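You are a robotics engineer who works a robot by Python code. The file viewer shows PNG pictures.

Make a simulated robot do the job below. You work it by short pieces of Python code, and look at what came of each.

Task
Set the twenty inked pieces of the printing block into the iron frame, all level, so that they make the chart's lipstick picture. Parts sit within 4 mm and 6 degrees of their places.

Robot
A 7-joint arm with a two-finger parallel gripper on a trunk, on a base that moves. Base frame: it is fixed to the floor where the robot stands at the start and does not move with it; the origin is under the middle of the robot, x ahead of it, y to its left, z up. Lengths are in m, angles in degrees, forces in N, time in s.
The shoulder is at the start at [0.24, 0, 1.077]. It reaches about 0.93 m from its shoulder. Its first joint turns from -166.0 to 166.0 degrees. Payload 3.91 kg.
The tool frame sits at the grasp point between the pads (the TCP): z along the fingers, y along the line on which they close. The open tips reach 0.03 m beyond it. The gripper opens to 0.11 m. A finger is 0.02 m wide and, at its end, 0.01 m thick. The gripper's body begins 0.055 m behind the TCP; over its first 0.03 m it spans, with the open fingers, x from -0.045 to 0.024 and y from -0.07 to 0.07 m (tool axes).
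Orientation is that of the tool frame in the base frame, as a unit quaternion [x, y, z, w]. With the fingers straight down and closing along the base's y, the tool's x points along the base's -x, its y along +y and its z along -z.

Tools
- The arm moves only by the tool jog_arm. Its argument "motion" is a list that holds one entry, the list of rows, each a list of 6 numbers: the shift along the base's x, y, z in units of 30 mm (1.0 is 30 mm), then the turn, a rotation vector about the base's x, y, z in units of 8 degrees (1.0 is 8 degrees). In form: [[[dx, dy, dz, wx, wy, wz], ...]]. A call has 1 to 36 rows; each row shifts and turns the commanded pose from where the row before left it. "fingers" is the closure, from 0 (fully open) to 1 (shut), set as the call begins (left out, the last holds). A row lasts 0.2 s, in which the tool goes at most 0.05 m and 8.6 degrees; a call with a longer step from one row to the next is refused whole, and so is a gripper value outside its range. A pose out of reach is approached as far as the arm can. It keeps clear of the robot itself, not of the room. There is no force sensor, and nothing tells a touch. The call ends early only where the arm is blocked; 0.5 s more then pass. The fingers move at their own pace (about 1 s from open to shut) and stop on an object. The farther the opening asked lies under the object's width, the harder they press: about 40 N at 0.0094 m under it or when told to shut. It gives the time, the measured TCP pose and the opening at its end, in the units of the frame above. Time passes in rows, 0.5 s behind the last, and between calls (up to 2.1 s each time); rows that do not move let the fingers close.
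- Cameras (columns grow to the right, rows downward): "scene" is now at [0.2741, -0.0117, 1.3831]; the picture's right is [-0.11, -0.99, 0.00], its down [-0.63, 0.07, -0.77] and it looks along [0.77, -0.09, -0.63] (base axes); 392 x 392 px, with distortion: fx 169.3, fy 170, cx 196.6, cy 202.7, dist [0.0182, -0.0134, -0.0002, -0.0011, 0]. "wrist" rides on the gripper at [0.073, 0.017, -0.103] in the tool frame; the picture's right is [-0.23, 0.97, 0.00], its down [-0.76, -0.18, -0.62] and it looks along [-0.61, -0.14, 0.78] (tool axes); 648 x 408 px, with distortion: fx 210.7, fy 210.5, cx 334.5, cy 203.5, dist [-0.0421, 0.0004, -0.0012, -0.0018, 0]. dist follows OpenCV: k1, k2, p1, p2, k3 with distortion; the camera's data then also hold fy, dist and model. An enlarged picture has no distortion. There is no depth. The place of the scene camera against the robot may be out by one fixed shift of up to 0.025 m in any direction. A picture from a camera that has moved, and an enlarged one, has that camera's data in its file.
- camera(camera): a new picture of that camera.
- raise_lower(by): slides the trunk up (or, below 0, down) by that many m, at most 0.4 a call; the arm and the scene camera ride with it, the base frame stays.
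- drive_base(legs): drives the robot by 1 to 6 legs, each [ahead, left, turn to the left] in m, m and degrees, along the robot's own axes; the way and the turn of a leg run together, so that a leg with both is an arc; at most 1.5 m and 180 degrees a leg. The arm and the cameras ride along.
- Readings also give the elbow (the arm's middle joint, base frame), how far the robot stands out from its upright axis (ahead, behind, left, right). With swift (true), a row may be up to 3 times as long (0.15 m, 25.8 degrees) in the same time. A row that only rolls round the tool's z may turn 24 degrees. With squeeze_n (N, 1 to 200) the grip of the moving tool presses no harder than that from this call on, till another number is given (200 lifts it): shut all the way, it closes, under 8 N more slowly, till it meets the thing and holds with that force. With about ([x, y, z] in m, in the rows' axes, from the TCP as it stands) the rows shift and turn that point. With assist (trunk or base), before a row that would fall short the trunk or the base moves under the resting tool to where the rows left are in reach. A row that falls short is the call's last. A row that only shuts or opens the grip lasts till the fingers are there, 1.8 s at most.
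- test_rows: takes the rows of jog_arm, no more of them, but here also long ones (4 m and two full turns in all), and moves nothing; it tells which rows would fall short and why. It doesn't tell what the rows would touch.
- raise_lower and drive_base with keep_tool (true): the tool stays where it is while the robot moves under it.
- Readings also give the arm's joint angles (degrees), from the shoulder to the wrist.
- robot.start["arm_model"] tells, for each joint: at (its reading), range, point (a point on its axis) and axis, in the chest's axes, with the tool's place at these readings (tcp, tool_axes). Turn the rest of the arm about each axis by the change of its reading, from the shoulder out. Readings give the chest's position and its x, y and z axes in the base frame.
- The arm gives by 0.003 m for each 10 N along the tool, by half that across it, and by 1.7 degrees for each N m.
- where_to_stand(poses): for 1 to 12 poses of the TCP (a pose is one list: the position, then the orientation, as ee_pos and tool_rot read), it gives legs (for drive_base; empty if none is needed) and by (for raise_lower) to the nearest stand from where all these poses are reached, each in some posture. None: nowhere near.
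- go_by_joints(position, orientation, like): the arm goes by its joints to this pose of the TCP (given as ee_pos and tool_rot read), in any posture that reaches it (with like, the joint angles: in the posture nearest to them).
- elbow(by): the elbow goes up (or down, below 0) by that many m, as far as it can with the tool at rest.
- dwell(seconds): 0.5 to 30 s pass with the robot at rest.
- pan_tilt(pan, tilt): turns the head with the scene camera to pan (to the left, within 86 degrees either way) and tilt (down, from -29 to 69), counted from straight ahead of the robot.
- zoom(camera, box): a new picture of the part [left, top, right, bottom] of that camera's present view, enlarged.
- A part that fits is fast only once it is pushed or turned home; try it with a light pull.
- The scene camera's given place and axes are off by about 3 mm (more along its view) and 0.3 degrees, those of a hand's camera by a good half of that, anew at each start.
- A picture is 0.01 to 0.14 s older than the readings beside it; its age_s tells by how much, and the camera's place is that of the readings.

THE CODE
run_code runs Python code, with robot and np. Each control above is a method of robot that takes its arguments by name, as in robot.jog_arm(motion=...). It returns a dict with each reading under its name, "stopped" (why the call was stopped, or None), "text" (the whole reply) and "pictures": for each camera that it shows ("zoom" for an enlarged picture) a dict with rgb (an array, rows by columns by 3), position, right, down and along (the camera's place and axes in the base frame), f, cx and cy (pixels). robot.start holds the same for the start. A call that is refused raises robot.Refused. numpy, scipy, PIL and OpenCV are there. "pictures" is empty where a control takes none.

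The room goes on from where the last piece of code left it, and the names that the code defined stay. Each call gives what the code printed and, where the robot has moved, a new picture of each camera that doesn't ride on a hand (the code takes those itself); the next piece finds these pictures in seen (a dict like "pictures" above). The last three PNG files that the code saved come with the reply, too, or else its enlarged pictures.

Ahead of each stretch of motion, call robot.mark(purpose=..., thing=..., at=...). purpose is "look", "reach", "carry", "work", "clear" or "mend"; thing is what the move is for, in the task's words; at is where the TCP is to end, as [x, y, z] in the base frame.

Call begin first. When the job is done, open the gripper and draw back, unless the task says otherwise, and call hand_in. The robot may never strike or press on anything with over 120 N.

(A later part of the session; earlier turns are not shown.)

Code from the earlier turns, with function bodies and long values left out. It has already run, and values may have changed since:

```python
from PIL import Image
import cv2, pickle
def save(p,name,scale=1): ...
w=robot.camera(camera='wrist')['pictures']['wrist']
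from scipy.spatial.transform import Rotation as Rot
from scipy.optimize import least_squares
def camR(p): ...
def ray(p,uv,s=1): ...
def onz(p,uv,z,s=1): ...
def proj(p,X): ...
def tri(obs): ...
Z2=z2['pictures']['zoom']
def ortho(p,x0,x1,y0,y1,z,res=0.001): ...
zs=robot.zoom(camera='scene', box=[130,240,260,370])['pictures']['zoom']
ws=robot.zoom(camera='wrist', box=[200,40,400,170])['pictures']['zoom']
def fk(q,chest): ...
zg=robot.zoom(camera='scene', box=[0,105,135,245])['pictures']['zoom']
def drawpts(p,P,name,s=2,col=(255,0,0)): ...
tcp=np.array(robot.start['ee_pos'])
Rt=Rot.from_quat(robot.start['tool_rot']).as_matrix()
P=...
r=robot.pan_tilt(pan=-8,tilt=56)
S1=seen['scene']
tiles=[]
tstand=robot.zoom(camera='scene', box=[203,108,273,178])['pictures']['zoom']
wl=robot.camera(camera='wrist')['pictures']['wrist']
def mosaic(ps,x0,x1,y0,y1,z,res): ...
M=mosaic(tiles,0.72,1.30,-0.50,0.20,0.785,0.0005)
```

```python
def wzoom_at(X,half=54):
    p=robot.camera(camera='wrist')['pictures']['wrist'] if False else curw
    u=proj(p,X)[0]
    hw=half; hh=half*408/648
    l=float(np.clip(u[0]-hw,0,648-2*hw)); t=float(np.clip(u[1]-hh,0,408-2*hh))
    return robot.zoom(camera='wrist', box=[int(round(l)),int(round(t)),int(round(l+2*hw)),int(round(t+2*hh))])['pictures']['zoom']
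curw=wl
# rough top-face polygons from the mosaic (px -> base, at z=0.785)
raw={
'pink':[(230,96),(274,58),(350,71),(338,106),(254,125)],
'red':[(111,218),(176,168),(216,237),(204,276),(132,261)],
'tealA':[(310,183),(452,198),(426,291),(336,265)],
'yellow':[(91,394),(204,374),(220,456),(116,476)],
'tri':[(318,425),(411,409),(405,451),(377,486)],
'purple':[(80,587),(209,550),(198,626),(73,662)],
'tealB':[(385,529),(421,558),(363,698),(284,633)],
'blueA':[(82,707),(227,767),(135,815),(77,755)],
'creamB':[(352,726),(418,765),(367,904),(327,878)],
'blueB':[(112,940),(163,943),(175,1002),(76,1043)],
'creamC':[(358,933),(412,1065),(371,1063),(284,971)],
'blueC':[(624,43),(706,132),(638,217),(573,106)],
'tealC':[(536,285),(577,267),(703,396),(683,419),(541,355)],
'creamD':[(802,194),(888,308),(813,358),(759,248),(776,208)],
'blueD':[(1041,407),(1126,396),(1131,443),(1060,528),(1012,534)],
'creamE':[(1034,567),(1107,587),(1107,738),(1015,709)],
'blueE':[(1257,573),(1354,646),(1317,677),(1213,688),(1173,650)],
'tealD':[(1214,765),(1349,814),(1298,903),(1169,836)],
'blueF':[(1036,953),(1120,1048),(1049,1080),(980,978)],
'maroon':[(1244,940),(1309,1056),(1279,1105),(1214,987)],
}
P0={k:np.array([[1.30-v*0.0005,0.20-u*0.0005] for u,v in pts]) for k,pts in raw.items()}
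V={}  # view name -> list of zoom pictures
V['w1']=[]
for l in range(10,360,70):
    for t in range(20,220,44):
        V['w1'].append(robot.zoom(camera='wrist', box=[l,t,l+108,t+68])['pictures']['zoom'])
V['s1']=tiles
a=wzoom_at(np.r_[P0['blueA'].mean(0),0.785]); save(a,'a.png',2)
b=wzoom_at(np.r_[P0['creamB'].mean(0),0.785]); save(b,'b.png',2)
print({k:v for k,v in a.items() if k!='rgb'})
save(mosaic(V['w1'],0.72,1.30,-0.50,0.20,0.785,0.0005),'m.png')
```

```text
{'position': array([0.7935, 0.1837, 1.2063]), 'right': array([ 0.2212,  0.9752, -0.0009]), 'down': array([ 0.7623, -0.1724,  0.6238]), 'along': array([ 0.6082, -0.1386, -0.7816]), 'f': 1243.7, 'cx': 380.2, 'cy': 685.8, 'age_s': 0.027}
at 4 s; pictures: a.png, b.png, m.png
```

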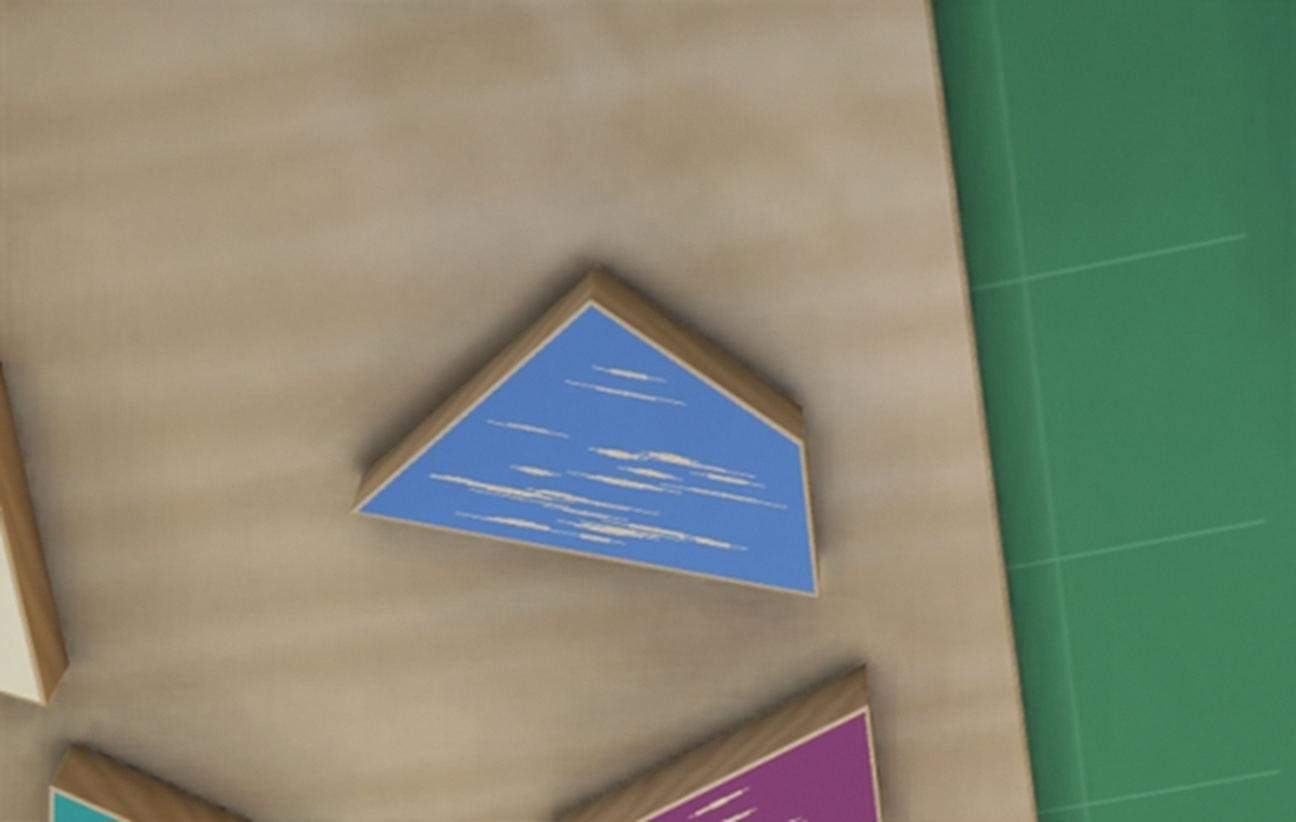

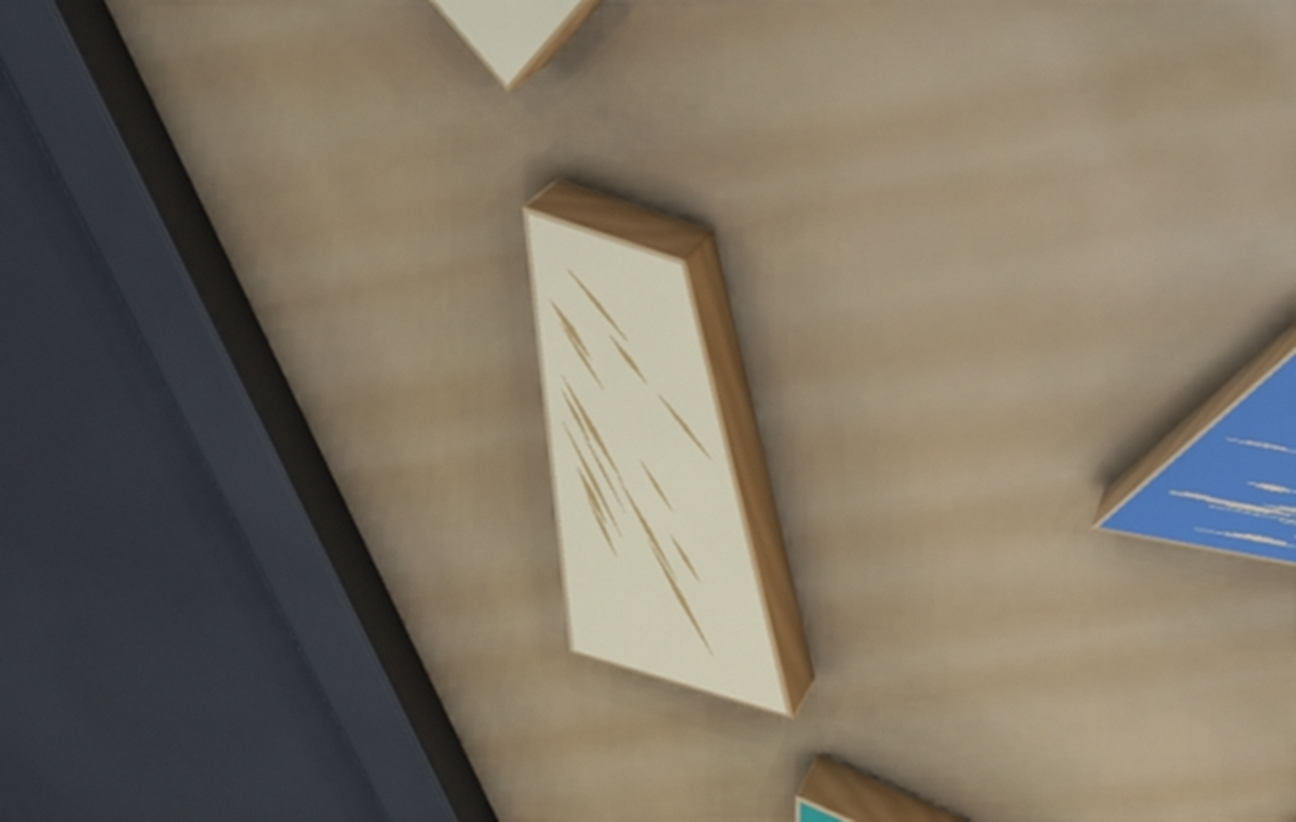

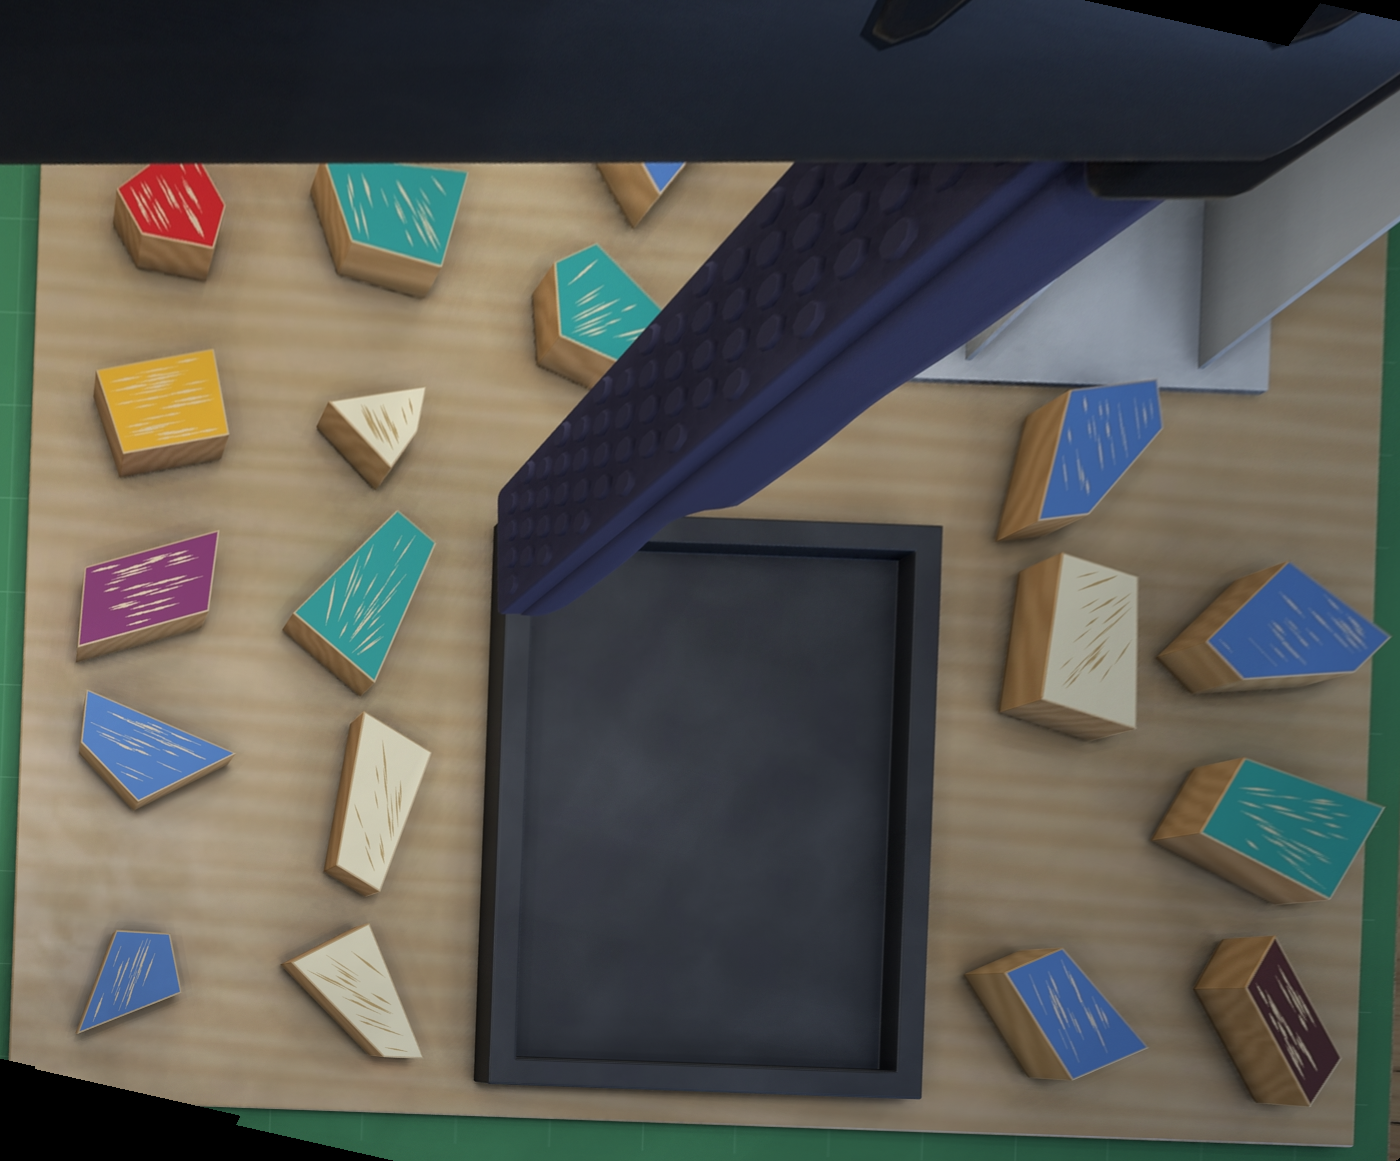

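```python
print('top left',tri([(tstand,(173,133),2),(Z2,(106,85),1)]))
print('top right',tri([(tstand,(707,102),2),(Z2,(305,79),1)]))
print('top right',tri([(tstand,(707,102),2),(wl,(159,463),1.5)]))
print('foot left',onz(tstand,[(80,437),(133,686),(558,654)],0.77,2), onz(Z2,[(67,226),(92,308),(270,300)],0.77))
print('foot left',tri([(tstand,(80,437),2),(Z2,(67,226),1)]), tri([(tstand,(133,686),2),(Z2,(92,308),1)]))
print('table far right corner',onz(tstand,[(641,396),(584,398)],0.762,2))
c=robot.zoom(camera='wrist', box=[90,210,250,330])['pictures']['zoom']; save(c,'a.png',1.5)
zw=robot.zoom(camera='scene', box=[275,170,345,240])['pictures']['zoom']; save(zw,'zw.png',2)
```

```text
top left (array([ 1.1511, -0.2546,  0.9938]), [0.0002808794864267727, 0.00028087948642684264])
top right (array([ 1.1521, -0.4459,  0.99  ]), [0.00010916833661205376, 0.00010916833661217529])
top right (array([ 1.14 , -0.438,  1.   ]), [0.002376280312222024, 0.002376280312222145])
foot left [[ 1.2781 -0.2598  0.77  ]
 [ 1.1127 -0.2532  0.77  ]
 [ 1.1073 -0.4396  0.77  ]] [[ 1.2748 -0.2601  0.77  ]
 [ 1.1122 -0.2533  0.77  ]
 [ 1.1057 -0.4404  0.77  ]]
foot left (array([ 1.2871, -0.2625,  0.7626]), [0.0006113164931513196, 0.000611316493151356]) (array([ 1.1138, -0.2536,  0.7689]), [9.892723161088495e-05, 9.892723161078328e-05])
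table far right corner [[ 1.2824 -0.5413  0.762 ]
 [ 1.2846 -0.513   0.762 ]]
at 4 s; pictures: a.png, zw.png
```

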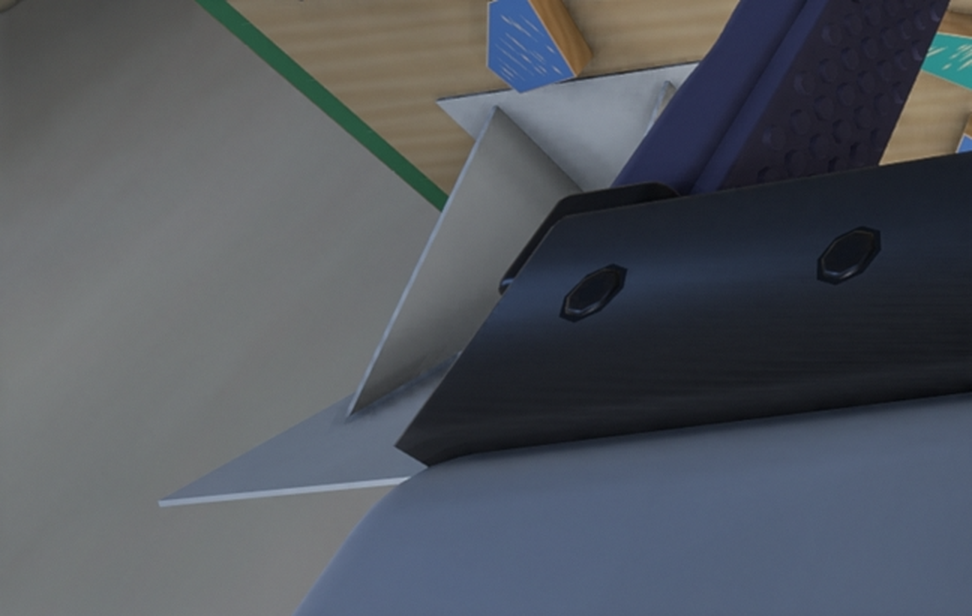

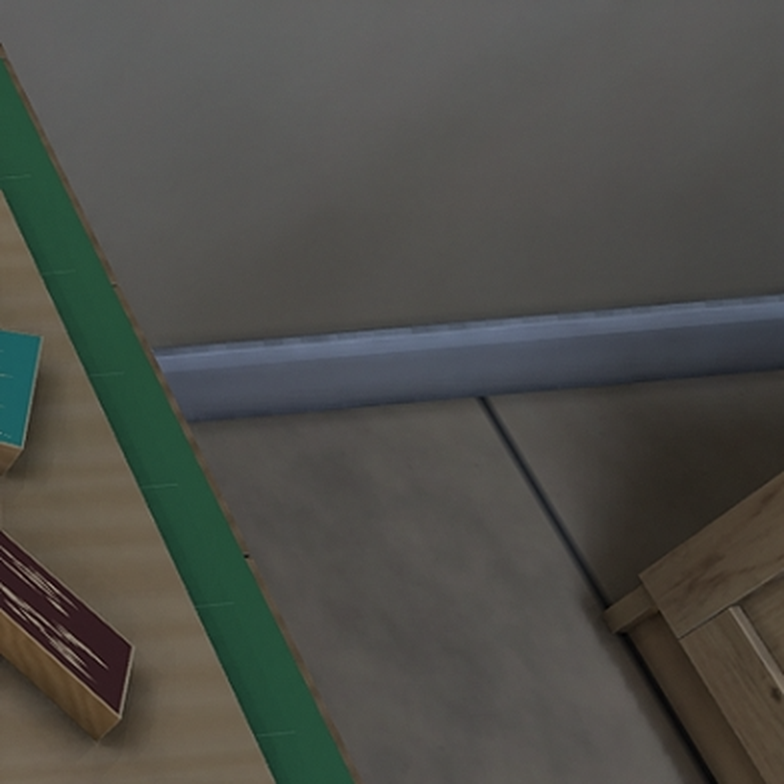

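```python
print('skirt foot',onz(zw,[(190,421),(483,396),(780,369)],0,2))
print('skirt top (h=.1)',onz(zw,[(157,351),(780,294)],0.1,2))
def toolR(yaw,tilt=0,roll=0):
    # yaw: heading of the tool's x (camera side) in the base frame; tilt>0 leans the fingers toward tool +x
    R0=np.array([[1,0,0],[0,-1,0],[0,0,-1.]])
    return Rot.from_euler('z',yaw,degrees=True).as_matrix()@R0@Rot.from_euler('y',tilt,degrees=True).as_matrix()@Rot.from_euler('x',roll,degrees=True).as_matrix()
# nominal hand-eye from the pictures' data
def handeye(r,p):
    Rt=Rot.from_quat(r['tool_rot']).as_matrix(); return Rt.T@(p['position']-np.array(r['ee_pos'])), Rt.T@camR(p)
print(handeye(robot.start,w)); print(handeye(r,wl))
HEp,HER=handeye(r,wl)
def virt(tcp,R):
    Rc=R@HER
    return dict(position=np.array(tcp)+R@HEp,right=Rc[:,0],down=Rc[:,1],along=Rc[:,2],f=210.7,fy=210.5,cx=334.5,cy=203.5,dist=wl['dist'])
chart=np.array([[1.15,-0.255,0.997],[1.145,-0.445,0.997],[1.28,-0.26,0.77],[1.275,-0.45,0.77]])
for yaw,tilt,tcp in [(0,20,[1.17,-0.36,1.08]),(0,15,[1.16,-0.36,1.07]),(10,20,[1.17,-0.35,1.08]),(-10,20,[1.17,-0.33,1.08])]:
    R=toolR(yaw,tilt); v=virt(tcp,R)
    print(yaw,tilt,v['position'],proj(v,chart).round().tolist(),'wrist',np.array(tcp)-0.205*R[:,2],np.linalg.norm(np.array(tcp)-0.205*R[:,2]-[0.529,-0.078,1.0755]), 'cam back',np.array(tcp)+R@[0.11,0.017,-0.11])
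```

```text
skirt foot [[ 1.2755 -1.0952  0.    ]
 [ 1.2665 -1.3534  0.    ]
 [ 1.2588 -1.6208  0.    ]]
skirt top (h=.1) [[ 1.2879 -1.0242  0.1   ]
 [ 1.2744 -1.5533  0.1   ]]
(array([ 0.0731,  0.0164, -0.1044]), array([[-0.226 , -0.7615, -0.6076],
       [ 0.9741, -0.1775, -0.1398],
       [-0.0013, -0.6235,  0.7818]]))
(array([ 0.0725,  0.0176, -0.1042]), array([[-0.2251, -0.7616, -0.6076],
       [ 0.9743, -0.1767, -0.1395],
       [-0.001 , -0.6235,  0.7819]]))
0 20 [ 1.2025 -0.3776  1.2028] [[249.0, 207.0], [431.0, 177.0], [283.0, 104.0], [383.0, 82.0]] wrist [ 1.0999 -0.36    1.2726] 0.6665565760068166 cam back [ 1.2357 -0.377   1.221 ]
0 15 [ 1.2031 -0.3776  1.1895] [[239.0, 195.0], [433.0, 162.0], [274.0, 81.0], [381.0, 56.0]] wrist [ 1.1069 -0.36    1.268 ] 0.6712697014637595 cam back [ 1.2378 -0.377   1.2047]
10 20 [ 1.2051 -0.3617  1.2028] [[250.0, 191.0], [436.0, 192.0], [296.0, 92.0], [399.0, 89.0]] wrist [ 1.101  -0.3622  1.2726] 0.6683910142214416 cam back [ 1.2377 -0.3553  1.221 ]
-10 20 [ 1.199  -0.353   1.2028] [[282.0, 212.0], [465.0, 149.0], [291.0, 110.0], [387.0, 69.0]] wrist [ 1.101  -0.3178  1.2726] 0.6507741143729677 cam back [ 1.2318 -0.3582  1.221 ]
at 4 s; pictures: none, as the robot has not moved
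```

```python
last=r
def pose(r=None):
    r=r or last
    return np.array(r['ee_pos']), Rot.from_quat(r['tool_rot']).as_matrix()
def yaw_of(R): return np.degrees(np.arctan2(-R[0,1]*-1, -R[1,1]))  # from tool y
def rv(Ra,Rb): return Rot.from_matrix(Rb@Ra.T).as_rotvec()
def rows_from(fn,vmax=0.04,wmax=8.3,nmin=1,ease=True):
    # fn(s)->(p,R), s in 0..1 ; resampled so that steps keep to the limits, easing in and out
    S=np.linspace(0,1,301); PS=[fn(s) for s in S]
    c=[0]
    for (p0,R0),(p1,R1) in zip(PS[:-1],PS[1:]):
        c.append(c[-1]+max(np.linalg.norm(p1-p0)/vmax,np.degrees(np.linalg.norm(rv(R0,R1)))/wmax,1e-9))
    c=np.array(c); L=c[-1]
    n=max(nmin,int(np.ceil(L)))
    while True:
        wts=np.ones(n)
        if ease and n>=3: wts[0]=0.6; wts[-1]=0.5
        if wts.sum()>=L: break
        n+=1
    cs=np.r_[0,np.cumsum(wts)]/wts.sum()*L
    Q=[fn(s) for s in np.interp(cs,c,S)]
    return [list(map(float,np.r_[(p1-p0)/0.03,np.degrees(rv(R0,R1))/8])) for (p0,R0),(p1,R1) in zip(Q[:-1],Q[1:])]
def Rz(a): return Rot.from_euler('z',a,degrees=True).as_matrix()
def rot_path(R0,R1,dyaw):
    # turn by dyaw about the vertical (any size), the rest as a small lean in tool axes
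    rest=Rot.from_matrix((Rz(dyaw)@R0).T@R1).as_rotvec()
    return lambda s: Rz(dyaw*s)@R0@Rot.from_rotvec(rest*s).as_matrix()
def jog(rows,**kw):
    global last
    out=None
    for i in range(0,len(rows),36):
        out=robot.jog_arm(motion=[rows[i:i+36]],**kw); last=out
        if out['stopped']: print('STOPPED',out['text']); break
    return out
p0,R0=pose()
pc=np.array([1.16,-0.335,1.068]); Rc=toolR(8,8)
v=virt(pc,Rc); print(v['position'],proj(v,chart).round().tolist(),np.linalg.norm(pc-0.205*Rc[:,2]-[0.529,-0.078,1.0755]))
rp=rot_path(R0,Rc,188)
path=lambda s:(p0+(pc-p0)*s,rp(s))
rows=rows_from(path); print(len(rows))
t=robot.test_rows(motion=[rows]); print(t)
```

```text
[ 1.2192 -0.3444  1.1813] [[253.0, 172.0], [457.0, 164.0], [286.0, 42.0], [407.0, 34.0]] 0.6852970400318399
24
{'stopped': None, 'text': 'every row is in reach', 'every row is in reach': '', 'pictures': {}}
at 4 s; pictures: scene
```

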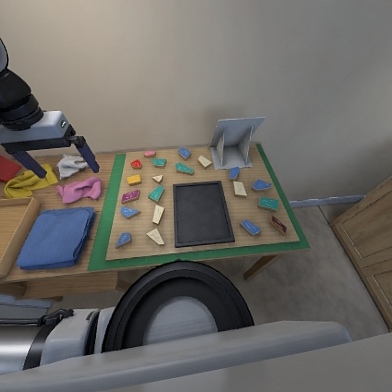

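```python
def grab(name,pts=None,half=54):
    # store a full wrist picture and enlarged pictures round the given base points
    global curw
    curw=robot.camera(camera='wrist')['pictures']['wrist']
    out={'full':curw,'read':last,'z':{}}
    for k,X in (pts or {}).items():
        X=np.atleast_2d(X); d=(X-curw['position'])@curw['along']
        if d.min()<0.03: continue
        n=np.linalg.norm(((X-curw['position'])@camR(curw))[:,:2]/d[:,None],axis=1)
        if n.max()>2.2: continue
        u=proj(curw,X); lo=u.min(0)-6; hi=u.max(0)+6
        if hi[0]<12 or lo[0]>636 or hi[1]<12 or lo[1]>300: continue
        hw=max(half,(hi[0]-lo[0])/2,(hi[1]-lo[1])/2*648/408); hw=min(hw,323); hh=hw*408/648
        c=(lo+hi)/2
        l=float(np.clip(c[0]-hw,0,648-2*hw)); t=float(np.clip(c[1]-hh,0,408-2*hh))
        out['z'][k]=robot.zoom(camera='wrist', box=[int(l),int(t),int(l+2*hw),int(t+2*hh)])['pictures']['zoom']
    G[name]=out
    return out
G={}
def P3(P,z): return np.c_[P,np.full(len(P),z)]
FR0=np.array([[1.30-v*0.0005,0.20-u*0.0005] for u,v in [(525,557),(898,568),(882,1080),(508,1067)]])
def allpts():
    d={k:P3(P0[k]+[0.006,-0.005],0.79) for k in P0}
    for i in range(4):
        d['fc%d'%i]=P3((FR0[i]+[0.006,-0.005])[None]+np.array([[.025,.025],[-.025,-.025],[.025,-.025],[-.025,.025]]),0.785)
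        d['fe%d'%i]=P3(((FR0[i]+FR0[(i+1)%4])/2+[0.006,-0.005])[None]+np.array([[.03,.03],[-.03,-.03],[.03,-.03],[-.03,.03]]),0.785)
    return d
g=grab('w1',allpts())
robot.mark(purpose='look', thing='the chart (its face is turned to the wall)', at=pc.tolist())
rA=rows_from(lambda s:path(0.55*s)); rB=rows_from(lambda s:path(0.55+0.45*s))
o=jog(rA); print(o['text']); print(path(0.55)[0],Rot.from_matrix(path(0.55)[1]).as_quat())
g=grab('w2',allpts()); save(g['full'],'a.png',1.5)
```

```text
t: 6.9
ee_pos: [1.0283, -0.1077, 1.0831]
tool_rot: [0.785, -0.619, 0.026, 0.023]
gripper_width: 0.11
joint angles: [-49.5, 113.0, 79.3, 94.7, 63.8, 94.4, 27.4]
elbow: [0.7671, 0.1546, 1.2232]
joints allow a turn about the tool's z of: [150.0, -200.0]
trunk travel left (down, up): [-0.592, 0.091]
robot x, y, heading: [0.2896, -0.0781, 0.2]
stands out: [0.81, 0.34, 0.34, 0.34]
chest position: [0.4292, -0.0782, 1.0753]
chest axes: [[1.0, 0.0061, 0.0], [-0.0061, 1.0, -0.0001], [0.0, 0.0001, 1.0]]
head pan, tilt: [-7.9, 56.0]
[ 1.0277 -0.1095  1.0833] [ 0.7848 -0.6186  0.0304  0.0234]
at 7 s; pictures: scene, a.png
```

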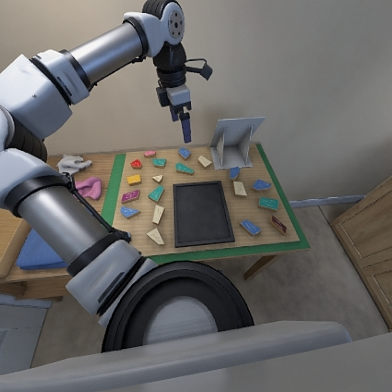

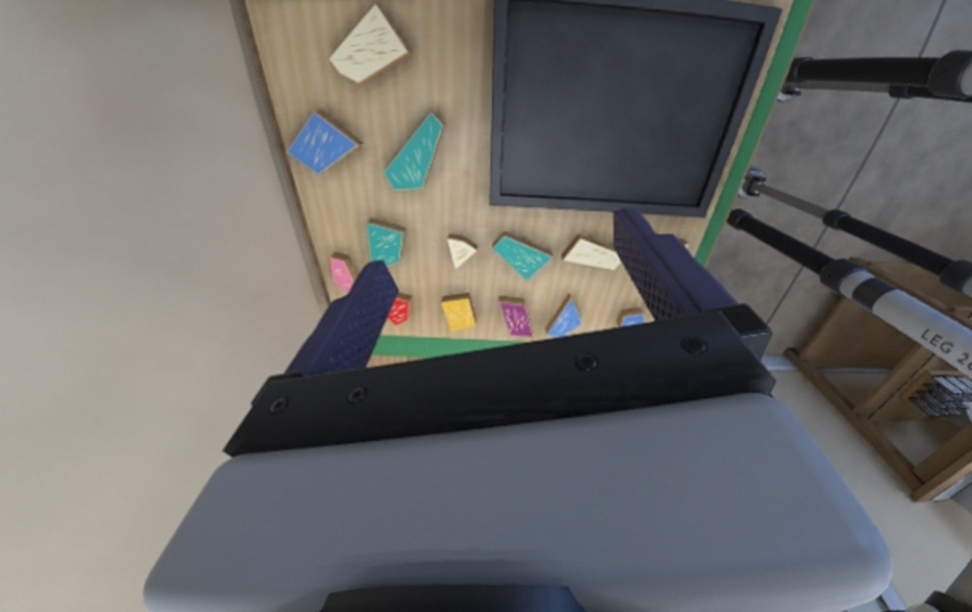

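```python
o=jog(rB); print(o['text']); print(pc,Rot.from_matrix(Rc).as_quat())
d=allpts(); d['chart']=chart
g=grab('w3',d); save(g['full'],'a.png',1.5); save(g['z']['chart'],'b.png',2)
```

```text
t: 9.6
ee_pos: [1.1596, -0.3345, 1.0664]
tool_rot: [0.995, 0.073, 0.07, -0.003]
gripper_width: 0.11
joint angles: [-1.6, 111.3, 97.1, 48.9, 75.7, 94.1, -54.8]
elbow: [0.8697, -0.1002, 1.2018]
joints allow a turn about the tool's z of: [220.0, -120.0]
trunk travel left (down, up): [-0.592, 0.091]
robot x, y, heading: [0.2895, -0.0782, 0.2]
stands out: [0.954, 0.34, 0.34, 0.34]
chest position: [0.4292, -0.0784, 1.075]
chest axes: [[1.0, 0.0062, 0.0], [-0.0062, 1.0, 0.0001], [0.0, -0.0001, 1.0]]
head pan, tilt: [-7.9, 56.0]
[ 1.16  -0.335  1.068] [ 0.9951  0.0696  0.0696 -0.0049]
at 10 s; pictures: scene, a.png, b.png
```

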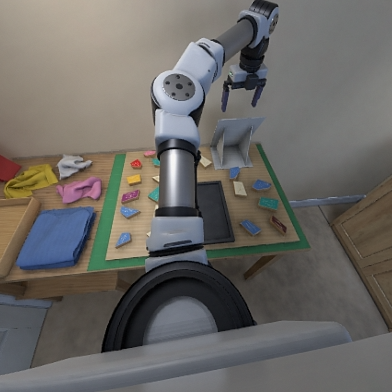

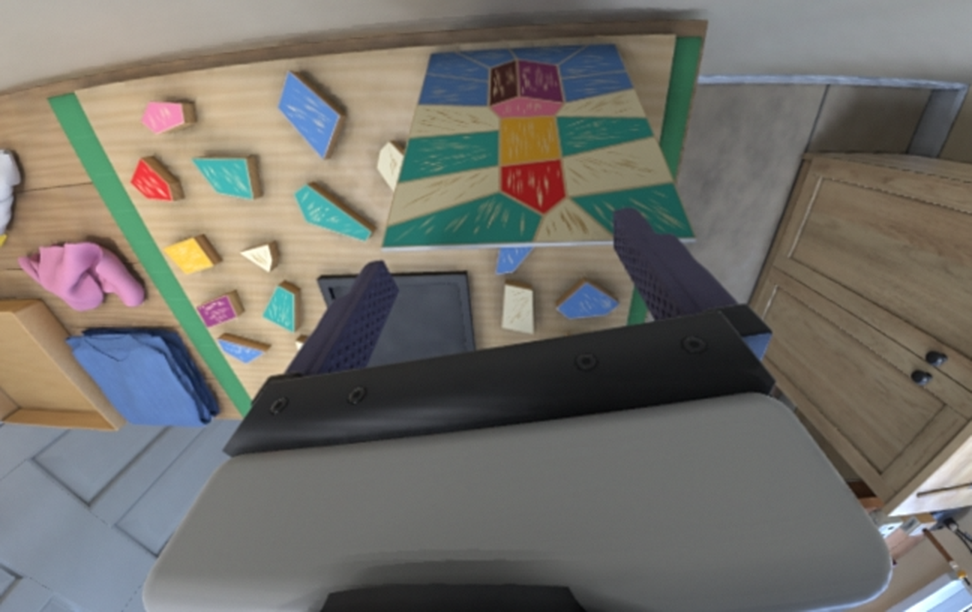

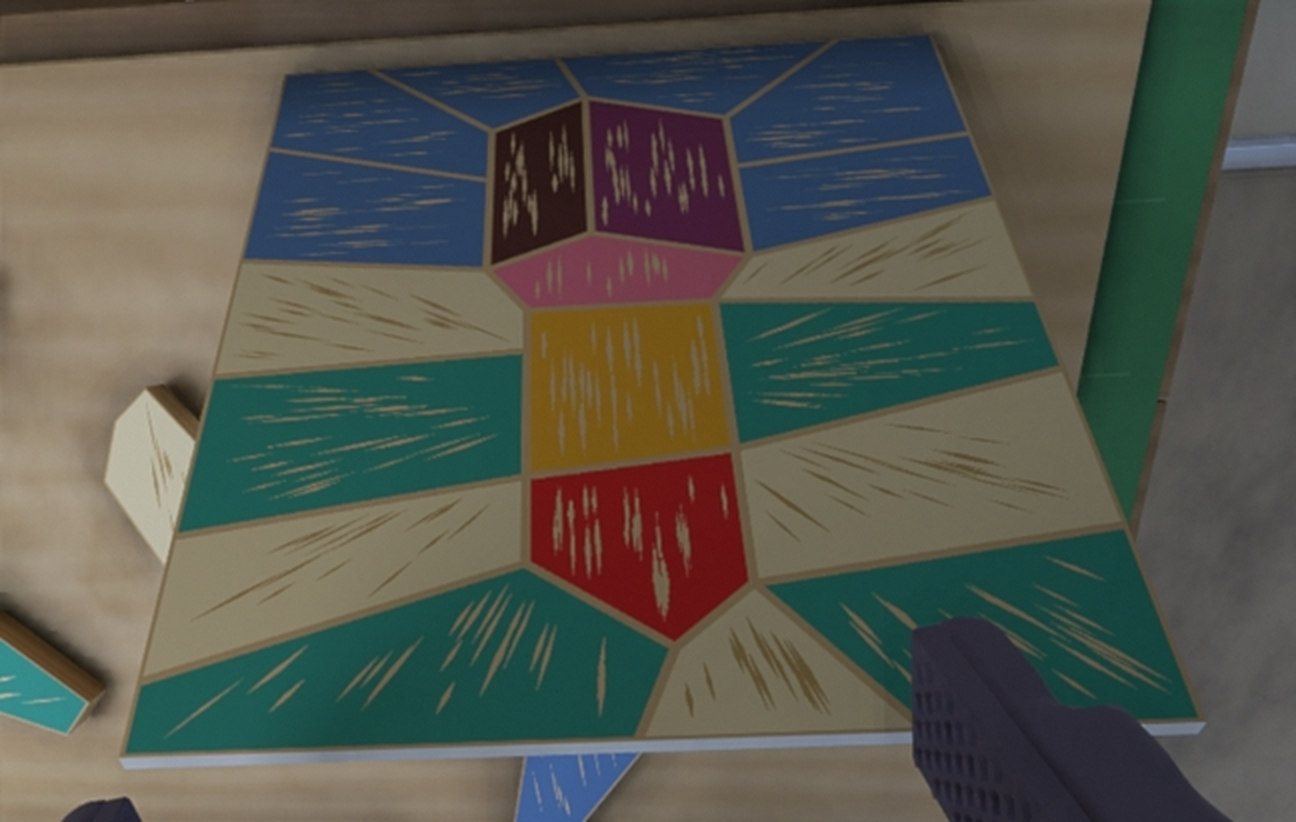

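```python
ch=[]
for l in [250,310,370]:
    for t in [22,62,102]:
        ch.append(robot.zoom(camera='wrist', box=[l,t,l+108,t+68])['pictures']['zoom'])
CZ=G['w3']['z']['chart']
cc=[(1203,720),(122,756),(286,74),(934,34)]  # upright: TL, TR, BR, BL
dr=ray(CZ,cc,2); oc=CZ['position']
def chart_res(x):
    R=Rot.from_rotvec(x[:3]).as_matrix(); Hh=x[6]
    L=np.array([[0,0,0],[0.19,0,0],[0.19,Hh,0],[0,Hh,0]])
    return (proj(CZ,L@R.T+x[3:6])-((np.array(cc)+.5)/2-.5)).ravel()
ex=np.array([0,1,0.]); ey=np.array([0.5,0,-0.866]); R_=np.array([ex,ey,np.cross(ex,ey)]).T
s=least_squares(chart_res,np.r_[Rot.from_matrix(R_).as_rotvec(),1.15,-0.445,0.997,0.26]); print(s.x,s.fun)
Rch=Rot.from_rotvec(s.x[:3]).as_matrix(); tch=s.x[3:6]; Hch=s.x[6]; print(Rch)
def mosaicP(ps,P):
    sh=P.shape[:2]; acc=np.zeros(sh+(3,)); W=np.zeros(sh)
    for p in ps:
        uv=proj(p,P.reshape(-1,3)).astype(np.float32); h,w_=p['rgb'].shape[:2]
        u=uv[:,0].reshape(sh); v=uv[:,1].reshape(sh)
        wt=np.clip(np.minimum(np.minimum(u-2,w_-3-u),np.minimum(v-2,h-3-v)),0,40)
        acc+=cv2.remap(p['rgb'],u,v,cv2.INTER_CUBIC)*wt[...,None]; W+=wt
    return (acc/np.maximum(W,1e-6)[...,None]).astype(np.uint8)
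uu,vv=np.meshgrid(np.arange(-0.01,0.20,0.0002),np.arange(-0.01,Hch+0.01,0.0002))
CH=mosaicP(ch,np.stack([uu,vv,0*uu],-1)@Rch.T+tch)
save(np.clip(CH*1.5,0,255).astype(np.uint8),'chart.png')
```

```text
[-1.6109 -1.5503  0.8937  1.1494 -0.4489  0.9971  0.2583] [ 0.0504  0.2443  0.0529 -0.2588 -0.0864  0.219  -0.0854 -0.2088]
[[ 0.0375  0.5021 -0.864 ]
 [ 0.9993 -0.0202  0.0316]
 [-0.0015 -0.8646 -0.5025]]
at 10 s; pictures: chart.png
```

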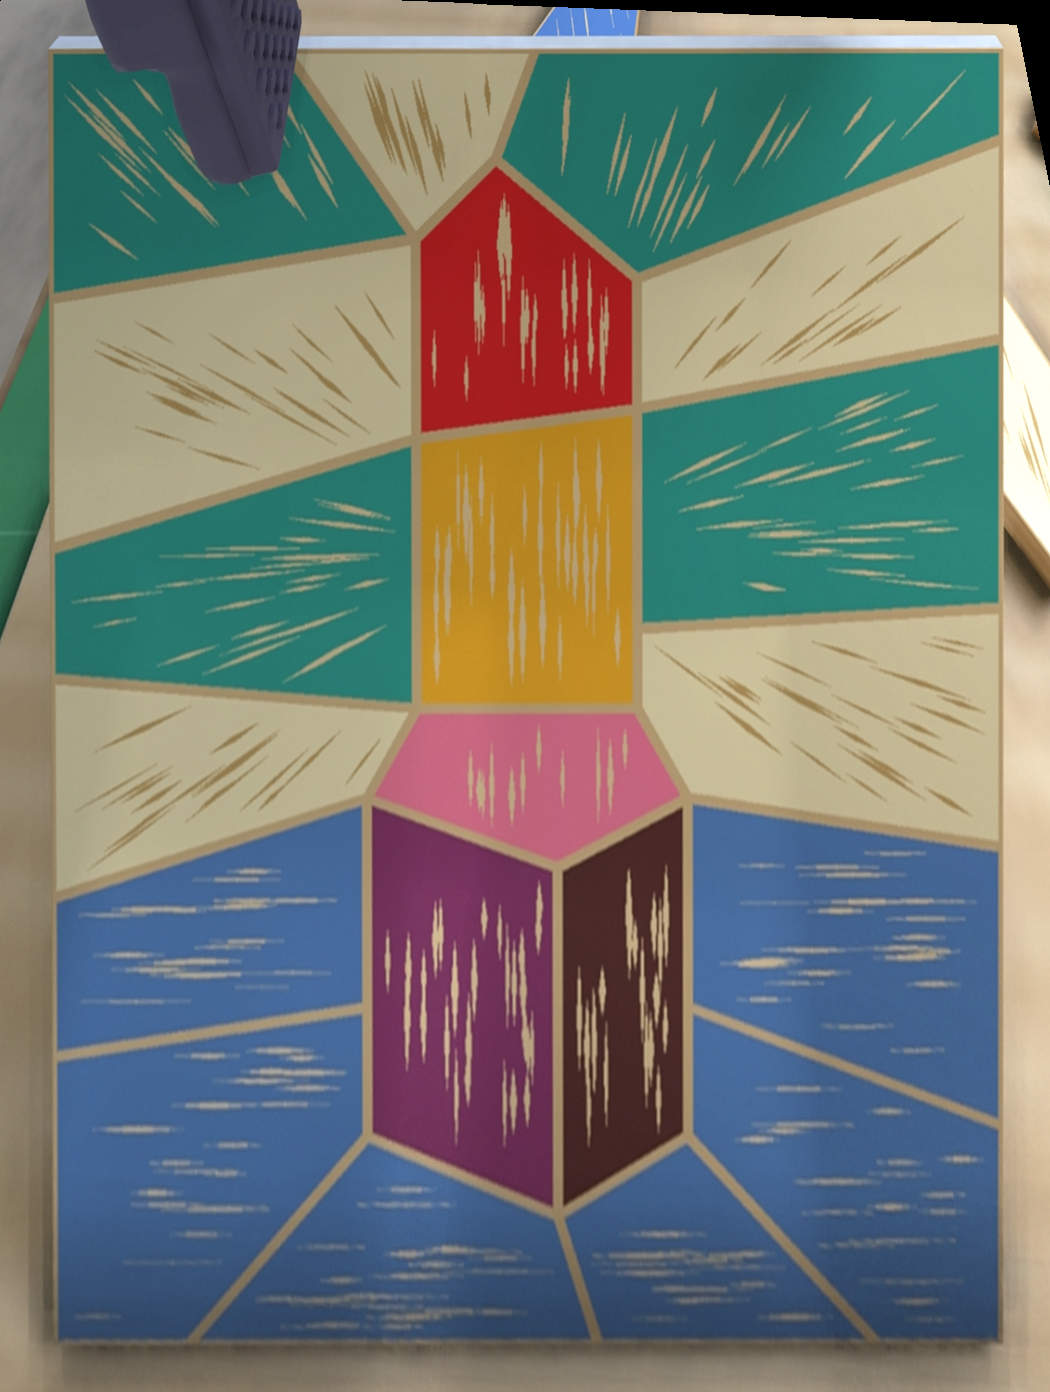

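```python
VX=dict(TL=(50,50),TR=(1000,50),BR=(1000,1341),BL=(50,1341),a=(289,50),b=(535,50),c=(497,159),d=(415,238),e=(637,277),f=(1000,139),g=(50,298),h=(415,438),i=(637,409),j=(1000,340),k=(50,548),l=(637,628),m=(1000,608),n=(416,709),o=(637,709),p=(50,679),q=(366,799),r=(688,799),s=(557,866),t=(50,899),u=(1000,847),v=(366,1008),w=(688,1008),x=(50,1058),y=(1000,1124),z=(366,1137),A=(688,1137),B=(558,1216),C=(191,1341),D=(596,1341),E=(876,1341))
CELLS={'tealTL':'TL a d g','creamT':'a b c d','tealTR':'b TR f e c','red':'c e i h d','creamL1':'g d h k','creamR1':'e f j i','tealL2':'k h n p','yellow':'h i o n','tealR2':'i j m l','creamL3':'p n q t','pink':'n o r s q','creamR3':'l m u r o','blueL4':'t q v x','purple':'q s B z','maroon':'s r A B','blueR4':'r u y w','blueBL':'x z_ C BL'.replace('x z_','x v z'),'blueB1':'z B D C','blueB2':'B A E D','blueBR':'w y BR E A'}
# frame coordinates: X = picture up (away from the robot), Y = picture left, origin in the middle
def c2f(px): return np.array([(695.5-px[1])*0.0002,(525-px[0])*0.0002])
CELL={k:np.array([c2f(VX[v]) for v in s_.split()]) for k,s_ in CELLS.items()}
def area(P): return 0.5*np.sum(P[:,0]*np.roll(P[:,1],-1)-P[:,1]*np.roll(P[:,0],-1))
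def R2(a): return np.array([[np.cos(a),-np.sin(a)],[np.sin(a),np.cos(a)]])
def rigid(A,B):
    ca,cb=A.mean(0),B.mean(0); a=A-ca; b=B-cb
    th=np.arctan2(np.sum(a[:,0]*b[:,1]-a[:,1]*b[:,0]),np.sum(a*b))
    t=cb-R2(th)@ca
    return th,t,np.sqrt(np.mean(np.sum((A@R2(th).T+t-B)**2,1)))
print([np.sign(area(P)) for P in P0.values()],[np.sign(area(P)) for P in CELL.values()])
MATCH={}
for k,P in P0.items():
    res=[]
    Q=(P-P.mean(0))*1.05+P.mean(0)
    for c,C in CELL.items():
        if len(C)!=len(P): continue
        for mir in (0,1):
            Cm=C if not mir else (C*[1,-1])[::-1]
            for sh in range(len(P)):
                th,t,e=rigid(np.roll(Q,-sh,0),Cm); res.append((round(e*1000,2),c,mir,sh,round(np.degrees(th))))
    res.sort(); print(k,res[:3]); MATCH[k]=[x for x in res if x[2]==0][0]
```

```text
[np.float64(-1.0), np.float64(-1.0), np.float64(-1.0), np.float64(-1.0), np.float64(-1.0), np.float64(-1.0), np.float64(-1.0), np.float64(-1.0), np.float64(-1.0), np.float64(-1.0), np.float64(-1.0), np.float64(-1.0), np.float64(-1.0), np.float64(-1.0), np.float64(-1.0), np.float64(-1.0), np.float64(-1.0), np.float64(-1.0), np.float64(-1.0), np.float64(-1.0)] [np.float64(-1.0), np.float64(-1.0), np.float64(-1.0), np.float64(-1.0), np.float64(-1.0), np.float64(-1.0), np.float64(-1.0), np.float64(-1.0), np.float64(-1.0), np.float64(-1.0), np.float64(-1.0), np.float64(-1.0), np.float64(-1.0), np.float64(-1.0), np.float64(-1.0), np.float64(-1.0), np.float64(-1.0), np.float64(-1.0), np.float64(-1.0), np.float64(-1.0)]
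pink [(np.float64(0.77), 'pink', 0, 3, 168), (np.float64(4.31), 'pink', 1, 0, 165), (np.float64(7.8), 'pink', 1, 3, 14)]
red [(np.float64(1.11), 'red', 0, 3, 151), (np.float64(5.43), 'red', 1, 0, -136), (np.float64(8.44), 'red', 1, 4, 148)]
tealA [(np.float64(0.71), 'tealTL', 0, 2, -164), (np.float64(6.49), 'yellow', 0, 3, -82), (np.float64(7.47), 'yellow', 1, 3, 95)]
yellow [(np.float64(0.53), 'yellow', 0, 3, -100), (np.float64(2.3), 'yellow', 1, 3, 77), (np.float64(2.66), 'yellow', 0, 1, 80)]
tri [(np.float64(0.59), 'creamT', 0, 0, -10), (np.float64(2.7), 'creamT', 1, 1, -131), (np.float64(7.48), 'blueB2', 0, 2, 176)]
purple [(np.float64(0.84), 'purple', 0, 3, -105), (np.float64(1.41), 'purple', 0, 1, 75), (np.float64(4.56), 'blueL4', 0, 0, 0)]
tealB [(np.float64(1.62), 'tealL2', 0, 1, 129), (np.float64(4.26), 'tealL2', 1, 1, -60), (np.float64(5.63), 'creamR1', 0, 1, 137)]
blueA [(np.float64(0.99), 'blueB1', 0, 2, -157), (np.float64(9.96), 'blueL4', 0, 0, 45), (np.float64(10.11), 'tealTL', 1, 0, -156)]
creamB [(np.float64(1.83), 'creamR1', 0, 3, -59), (np.float64(6.43), 'tealL2', 0, 3, -67), (np.float64(6.57), 'creamL3', 0, 1, 111)]
blueB [(np.float64(0.75), 'blueB2', 0, 1, 110), (np.float64(2.27), 'blueB2', 1, 2, -25), (np.float64(8.15), 'creamT', 0, 3, -76)]
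creamC [(np.float64(0.62), 'creamL3', 0, 0, 64), (np.float64(5.39), 'creamR1', 0, 2, -107), (np.float64(5.96), 'blueL4', 0, 2, -109)]
blueC [(np.float64(0.75), 'blueR4', 0, 0, 39), (np.float64(5.05), 'tealR2', 1, 0, -136), (np.float64(5.62), 'creamL1', 1, 2, 40)]
tealC [(np.float64(1.61), 'tealTR', 0, 1, 45), (np.float64(8.52), 'tealTR', 1, 0, -155), (np.float64(14.23), 'blueBR', 0, 3, 180)]
creamD [(np.float64(1.44), 'creamR3', 0, 0, 56), (np.float64(7.46), 'creamR3', 1, 4, -123), (np.float64(12.86), 'blueBR', 0, 2, -157)]
blueD [(np.float64(1.28), 'blueBR', 0, 4, -97), (np.float64(5.18), 'blueBL', 1, 1, -95), (np.float64(7.61), 'blueBL', 0, 0, 2)]
creamE [(np.float64(1.17), 'creamL1', 0, 3, -73), (np.float64(3.39), 'tealR2', 0, 1, 102), (np.float64(5.35), 'creamL1', 0, 1, 107)]
blueE [(np.float64(1.58), 'blueBL', 0, 0, 46), (np.float64(3.14), 'blueBL', 1, 1, -51), (np.float64(5.95), 'blueBR', 1, 2, 48)]
tealD [(np.float64(1.39), 'tealR2', 0, 0, 31), (np.float64(2.96), 'creamL1', 0, 2, -145), (np.float64(5.08), 'tealR2', 0, 2, -149)]
blueF [(np.float64(0.45), 'blueL4', 0, 0, 66), (np.float64(4.06), 'purple', 0, 3, -40), (np.float64(4.27), 'purple', 0, 1, 140)]
maroon [(np.float64(0.85), 'maroon', 0, 3, -29), (np.float64(1.12), 'maroon', 0, 1, 151), (np.float64(5.61), 'creamR1', 1, 0, -137)]
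at 10 s; pictures: none, as the robot has not moved
```

```python
from scipy.ndimage import map_coordinates, gaussian_filter1d
PP={MATCH[k][1]:np.roll(P0[k],-MATCH[k][3],0) for k in P0}   # rough, scene coordinates
OLD={MATCH[k][1]:k for k in P0}
NAMES=list(CELL)
def samp(p,uv):
    im=p['rgb']; h,w_=im.shape[:2]; sh=uv.shape[:-1]; u=uv.reshape(-1,2)
    out=np.stack([map_coordinates(im[...,c].astype(np.float32),[u[:,1],u[:,0]],order=1,mode='nearest') for c in range(3)],-1)
    ok=(u[:,0]>1)&(u[:,0]<w_-2)&(u[:,1]>1)&(u[:,1]<h-2)
    return out.reshape(sh+(3,)),ok.reshape(sh)
def centroid(P):
    x,y=P[:,0],P[:,1]; x1,y1=np.roll(x,-1),np.roll(y,-1); c=x*y1-x1*y
    return np.array([((x+x1)*c).sum(),((y+y1)*c).sum()])/(3*c.sum())
def edges(P):
    d=np.roll(P,-1,0)-P; L=np.linalg.norm(d,axis=1); t=d/L[:,None]
    n=np.c_[t[:,1],-t[:,0]]*np.sign(area(P))   # outward
    return t,n,L
def offset(P,d):
    t,n,L=edges(P); d=np.broadcast_to(d,len(P)); out=[]
    for i in range(len(P)):
        A=np.array([n[i-1],n[i]]); b=np.array([n[i-1]@P[i]+d[i-1],n[i]@P[i]+d[i]]); out.append(np.linalg.solve(A,b))
    return np.array(out)
def inkcol(p,P,to3):
    c=centroid(P); rs=np.random.RandomState(0); w_=rs.dirichlet(np.ones(len(P))*0.6,500)
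    Q=c+(w_@P-c)*0.85
    col,ok=samp(p,proj(p,to3(Q)))
    if ok.sum()<20: return None
    col=col[ok]; D=np.linalg.norm(col[:,None]-col[None],axis=2); i=np.argmax((D<14).sum(1))
    return np.median(col[D[i]<20],0)
def edge_obs(p,P,to3,name,rng=0.002,step=0.0015,ink=None):
    # sub-pixel points of the ink's boundary; P: ink polygon in its plane, to3 maps it into the base frame
    if ink is None: ink=inkcol(p,P,to3)
    if ink is None: return []
    t,n,L=edges(P); out=[]; ds=0.00005
    T=np.arange(-rng-0.0012,rng+0.0012,ds)
    cream=name.startswith('cream')
    for i in range(len(P)):
        m=max(4,int(L[i]/step)); ss=np.linspace(0.0015,L[i]-0.0015,m)
        Q=P[i]+ss[:,None,None,None]*t[i]+T[None,:,None,None]*n[i]+np.array([-0.0004,0,0.0004])[None,None,:,None]*t[i]
        uv=proj(p,to3(Q.reshape(-1,2))).reshape(Q.shape)
        col,ok=samp(p,uv); col=col.mean(2); ok=ok.all((1,2))
        pxmm=np.linalg.norm(uv[m//2,-1,1]-uv[m//2,0,1])/(T[-1]-T[0])
        if cream: sig=(ink[2]-col[...,2])/ink[2]/0.18
        else:
            wood=np.array([1,0.86,0.66])*190
            d=wood-ink; d/=np.linalg.norm(d)
            if name!='maroon':
                wn=wood/np.linalg.norm(wood); d=-(ink-(ink@wn)*wn); d/=np.linalg.norm(d)
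                sig=(col-ink)@d/(-(ink@d))
            else: sig=(col-ink)@d/60
        sg=gaussian_filter1d(sig,max(1,0.5/pxmm/ds),axis=1)
        for j in range(m):
            if not ok[j]: continue
            s_=sg[j]; k=int(0.0008/ds); cr=np.where((s_[:-1]<0.5)&(s_[1:]>=0.5))[0]
            cr=cr[(cr>=int(0.0012/ds))&(cr<len(T)-int(0.0012/ds))]
            best=None
            for c_ in cr:
                kk=max(k,int(2.2/pxmm/ds)); a0=max(0,c_-kk-4); 
                cin=col[j,a0:a0+4].mean(0)
                if np.linalg.norm(cin-ink)>0.2*np.linalg.norm(ink)+8: continue
                cout=col[j,min(len(T)-1,c_+int(0.0003/ds))]
                if not cream and name!='maroon' and cout.sum()<0.5*ink.sum(): continue
                if cream and cout.sum()<0.55*ink.sum(): continue
                if cream and cout[2]>cout[0]: continue
                best=c_
            if best is None: continue
            f=(0.5-s_[best])/(s_[best+1]-s_[best]); u=uv[j,best,1]*(1-f)+uv[j,best+1,1]*f
            out.append((i,u[0],u[1],T[best]+f*ds,ss[j]))
    return out
def coarse(p,P,zt,name,rng=0.02):
    res=0.0005; lo=P.min(0)-rng-0.01; hi=P.max(0)+rng+0.01
    xs=np.arange(lo[0],hi[0],res); ys=np.arange(lo[1],hi[1],res); XX,YY=np.meshgrid(xs,ys,indexing='ij')
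    col,ok=samp(p,proj(p,np.c_[XX.ravel(),YY.ravel(),np.full(XX.size,zt)]).reshape(XX.shape+(2,)))
    ink=inkcol(p,P,lambda Q:P3(Q,zt))
    if ink is None: return None
    m=((np.linalg.norm(col-ink,axis=2)<28)&ok).astype(np.float32)
    T=np.zeros(XX.shape,np.uint8); cv2.fillPoly(T,[np.round(((P-lo)/res)[:,::-1]).astype(np.int32)],1)
    Tm=T.astype(np.float32)*2-cv2.dilate(T,np.ones((9,9))).astype(np.float32)
    k=int(rng/res); sc=cv2.matchTemplate(m,Tm[k:-k,k:-k],cv2.TM_CCORR); i,j=np.unravel_index(np.argmax(sc),sc.shape)
    return P+np.array([i-k,j-k])*res, sc.max()/T.sum()
def fit_lines(P,obs):
    t,n,L=edges(P); o=np.array(obs); lines=[]; keep=np.zeros(len(o),bool)
    for i in range(len(P)):
        idx=np.where(o[:,0]==i)[0] if len(o) else []
        a,b=0,0
        if len(idx)>=4:
            s_,d=o[idx,4],o[idx,3]; best=(-1,)
            for u in range(len(idx)):
                for v in range(u+max(1,len(idx)//4),len(idx)):
                    bb=(d[v]-d[u])/(s_[v]-s_[u]); 
                    if abs(bb)>0.12: continue
                    r_=np.abs(d-d[u]-bb*(s_-s_[u])); sc=np.sum(np.maximum(0,1-(r_/0.0003)**2))
                    if sc>best[0]: best=(sc,r_<0.0003)
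            if best[0]>0 and best[1].sum()>=4:
                m=best[1]; keep[idx[m]]=True
                if np.ptp(s_[m])>0.35*L[i]: b,a=np.polyfit(s_[m],d[m],1)
                else: a=d[m].mean()
        lines.append((P[i]+a*n[i],t[i]+b*n[i]))
    Q=[]
    for i in range(len(P)):
        (p1,d1),(p2,d2)=lines[i-1],lines[i]; x=np.linalg.solve(np.array([d1,-d2]).T,p2-p1); Q.append(p1+x[0]*d1)
    return np.array(Q),o[keep] if len(o) else o
def measure(p,P,zt,name,rng0=0.015):
    if rng0:
        c=coarse(p,P,zt,name,rng0)
        if c is None or c[1]<0.35: return None
        P=c[0]
    to3=lambda Q:P3(Q,zt)
    for rng in (0.003,0.0012,0.0008):
        obs=edge_obs(p,P,to3,name,rng)
        if len(obs)<12: return None
        P,o=fit_lines(P,obs)
    return P,o
OBS={}  # (view,piece)->(picture, obs)
sheet=[]
def overlay(p,o,P3d=None,size=300):
    im=p['rgb'].copy(); uv=o[:,1:3]; c=(uv.min(0)+uv.max(0))/2; h=np.ptp(uv,axis=0).max()/2+12; s=size/(2*h)
    Mx=np.array([[s,0,size/2-s*c[0]],[0,s,size/2-s*c[1]]]); im=cv2.warpAffine(im,Mx,(size,size),flags=cv2.INTER_CUBIC)
    for u in uv@Mx[:,:2].T+Mx[:,2]: cv2.circle(im,(int(round(u[0])),int(round(u[1]))),1,(255,0,0),-1)
    return im
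def contact(ims,nc,name):
    ims=list(ims)
    while len(ims)%nc: ims.append(np.zeros_like(ims[0]))
    save(np.vstack([np.hstack(ims[i:i+nc]) for i in range(0,len(ims),nc)]),name)
def besttile(ps,X):
    sc=[]
    for p in ps:
        u=proj(p,X); h,w_=p['rgb'].shape[:2]; sc.append(min(u[:,0].min(),u[:,1].min(),w_-u[:,0].max(),h-u[:,1].max()))
    return ps[int(np.argmax(sc))]
for k in NAMES:
    p=besttile(tiles,P3(PP[k],0.785)); m=measure(p,offset(PP[k],-0.0005),0.785,k,0.004)
    OBS['s1',k]=(p,m[1],m[0]); sheet.append(overlay(p,m[1]))
contact(sheet,5,'a.png')
```

```text
at 10 s; pictures: a.png
```

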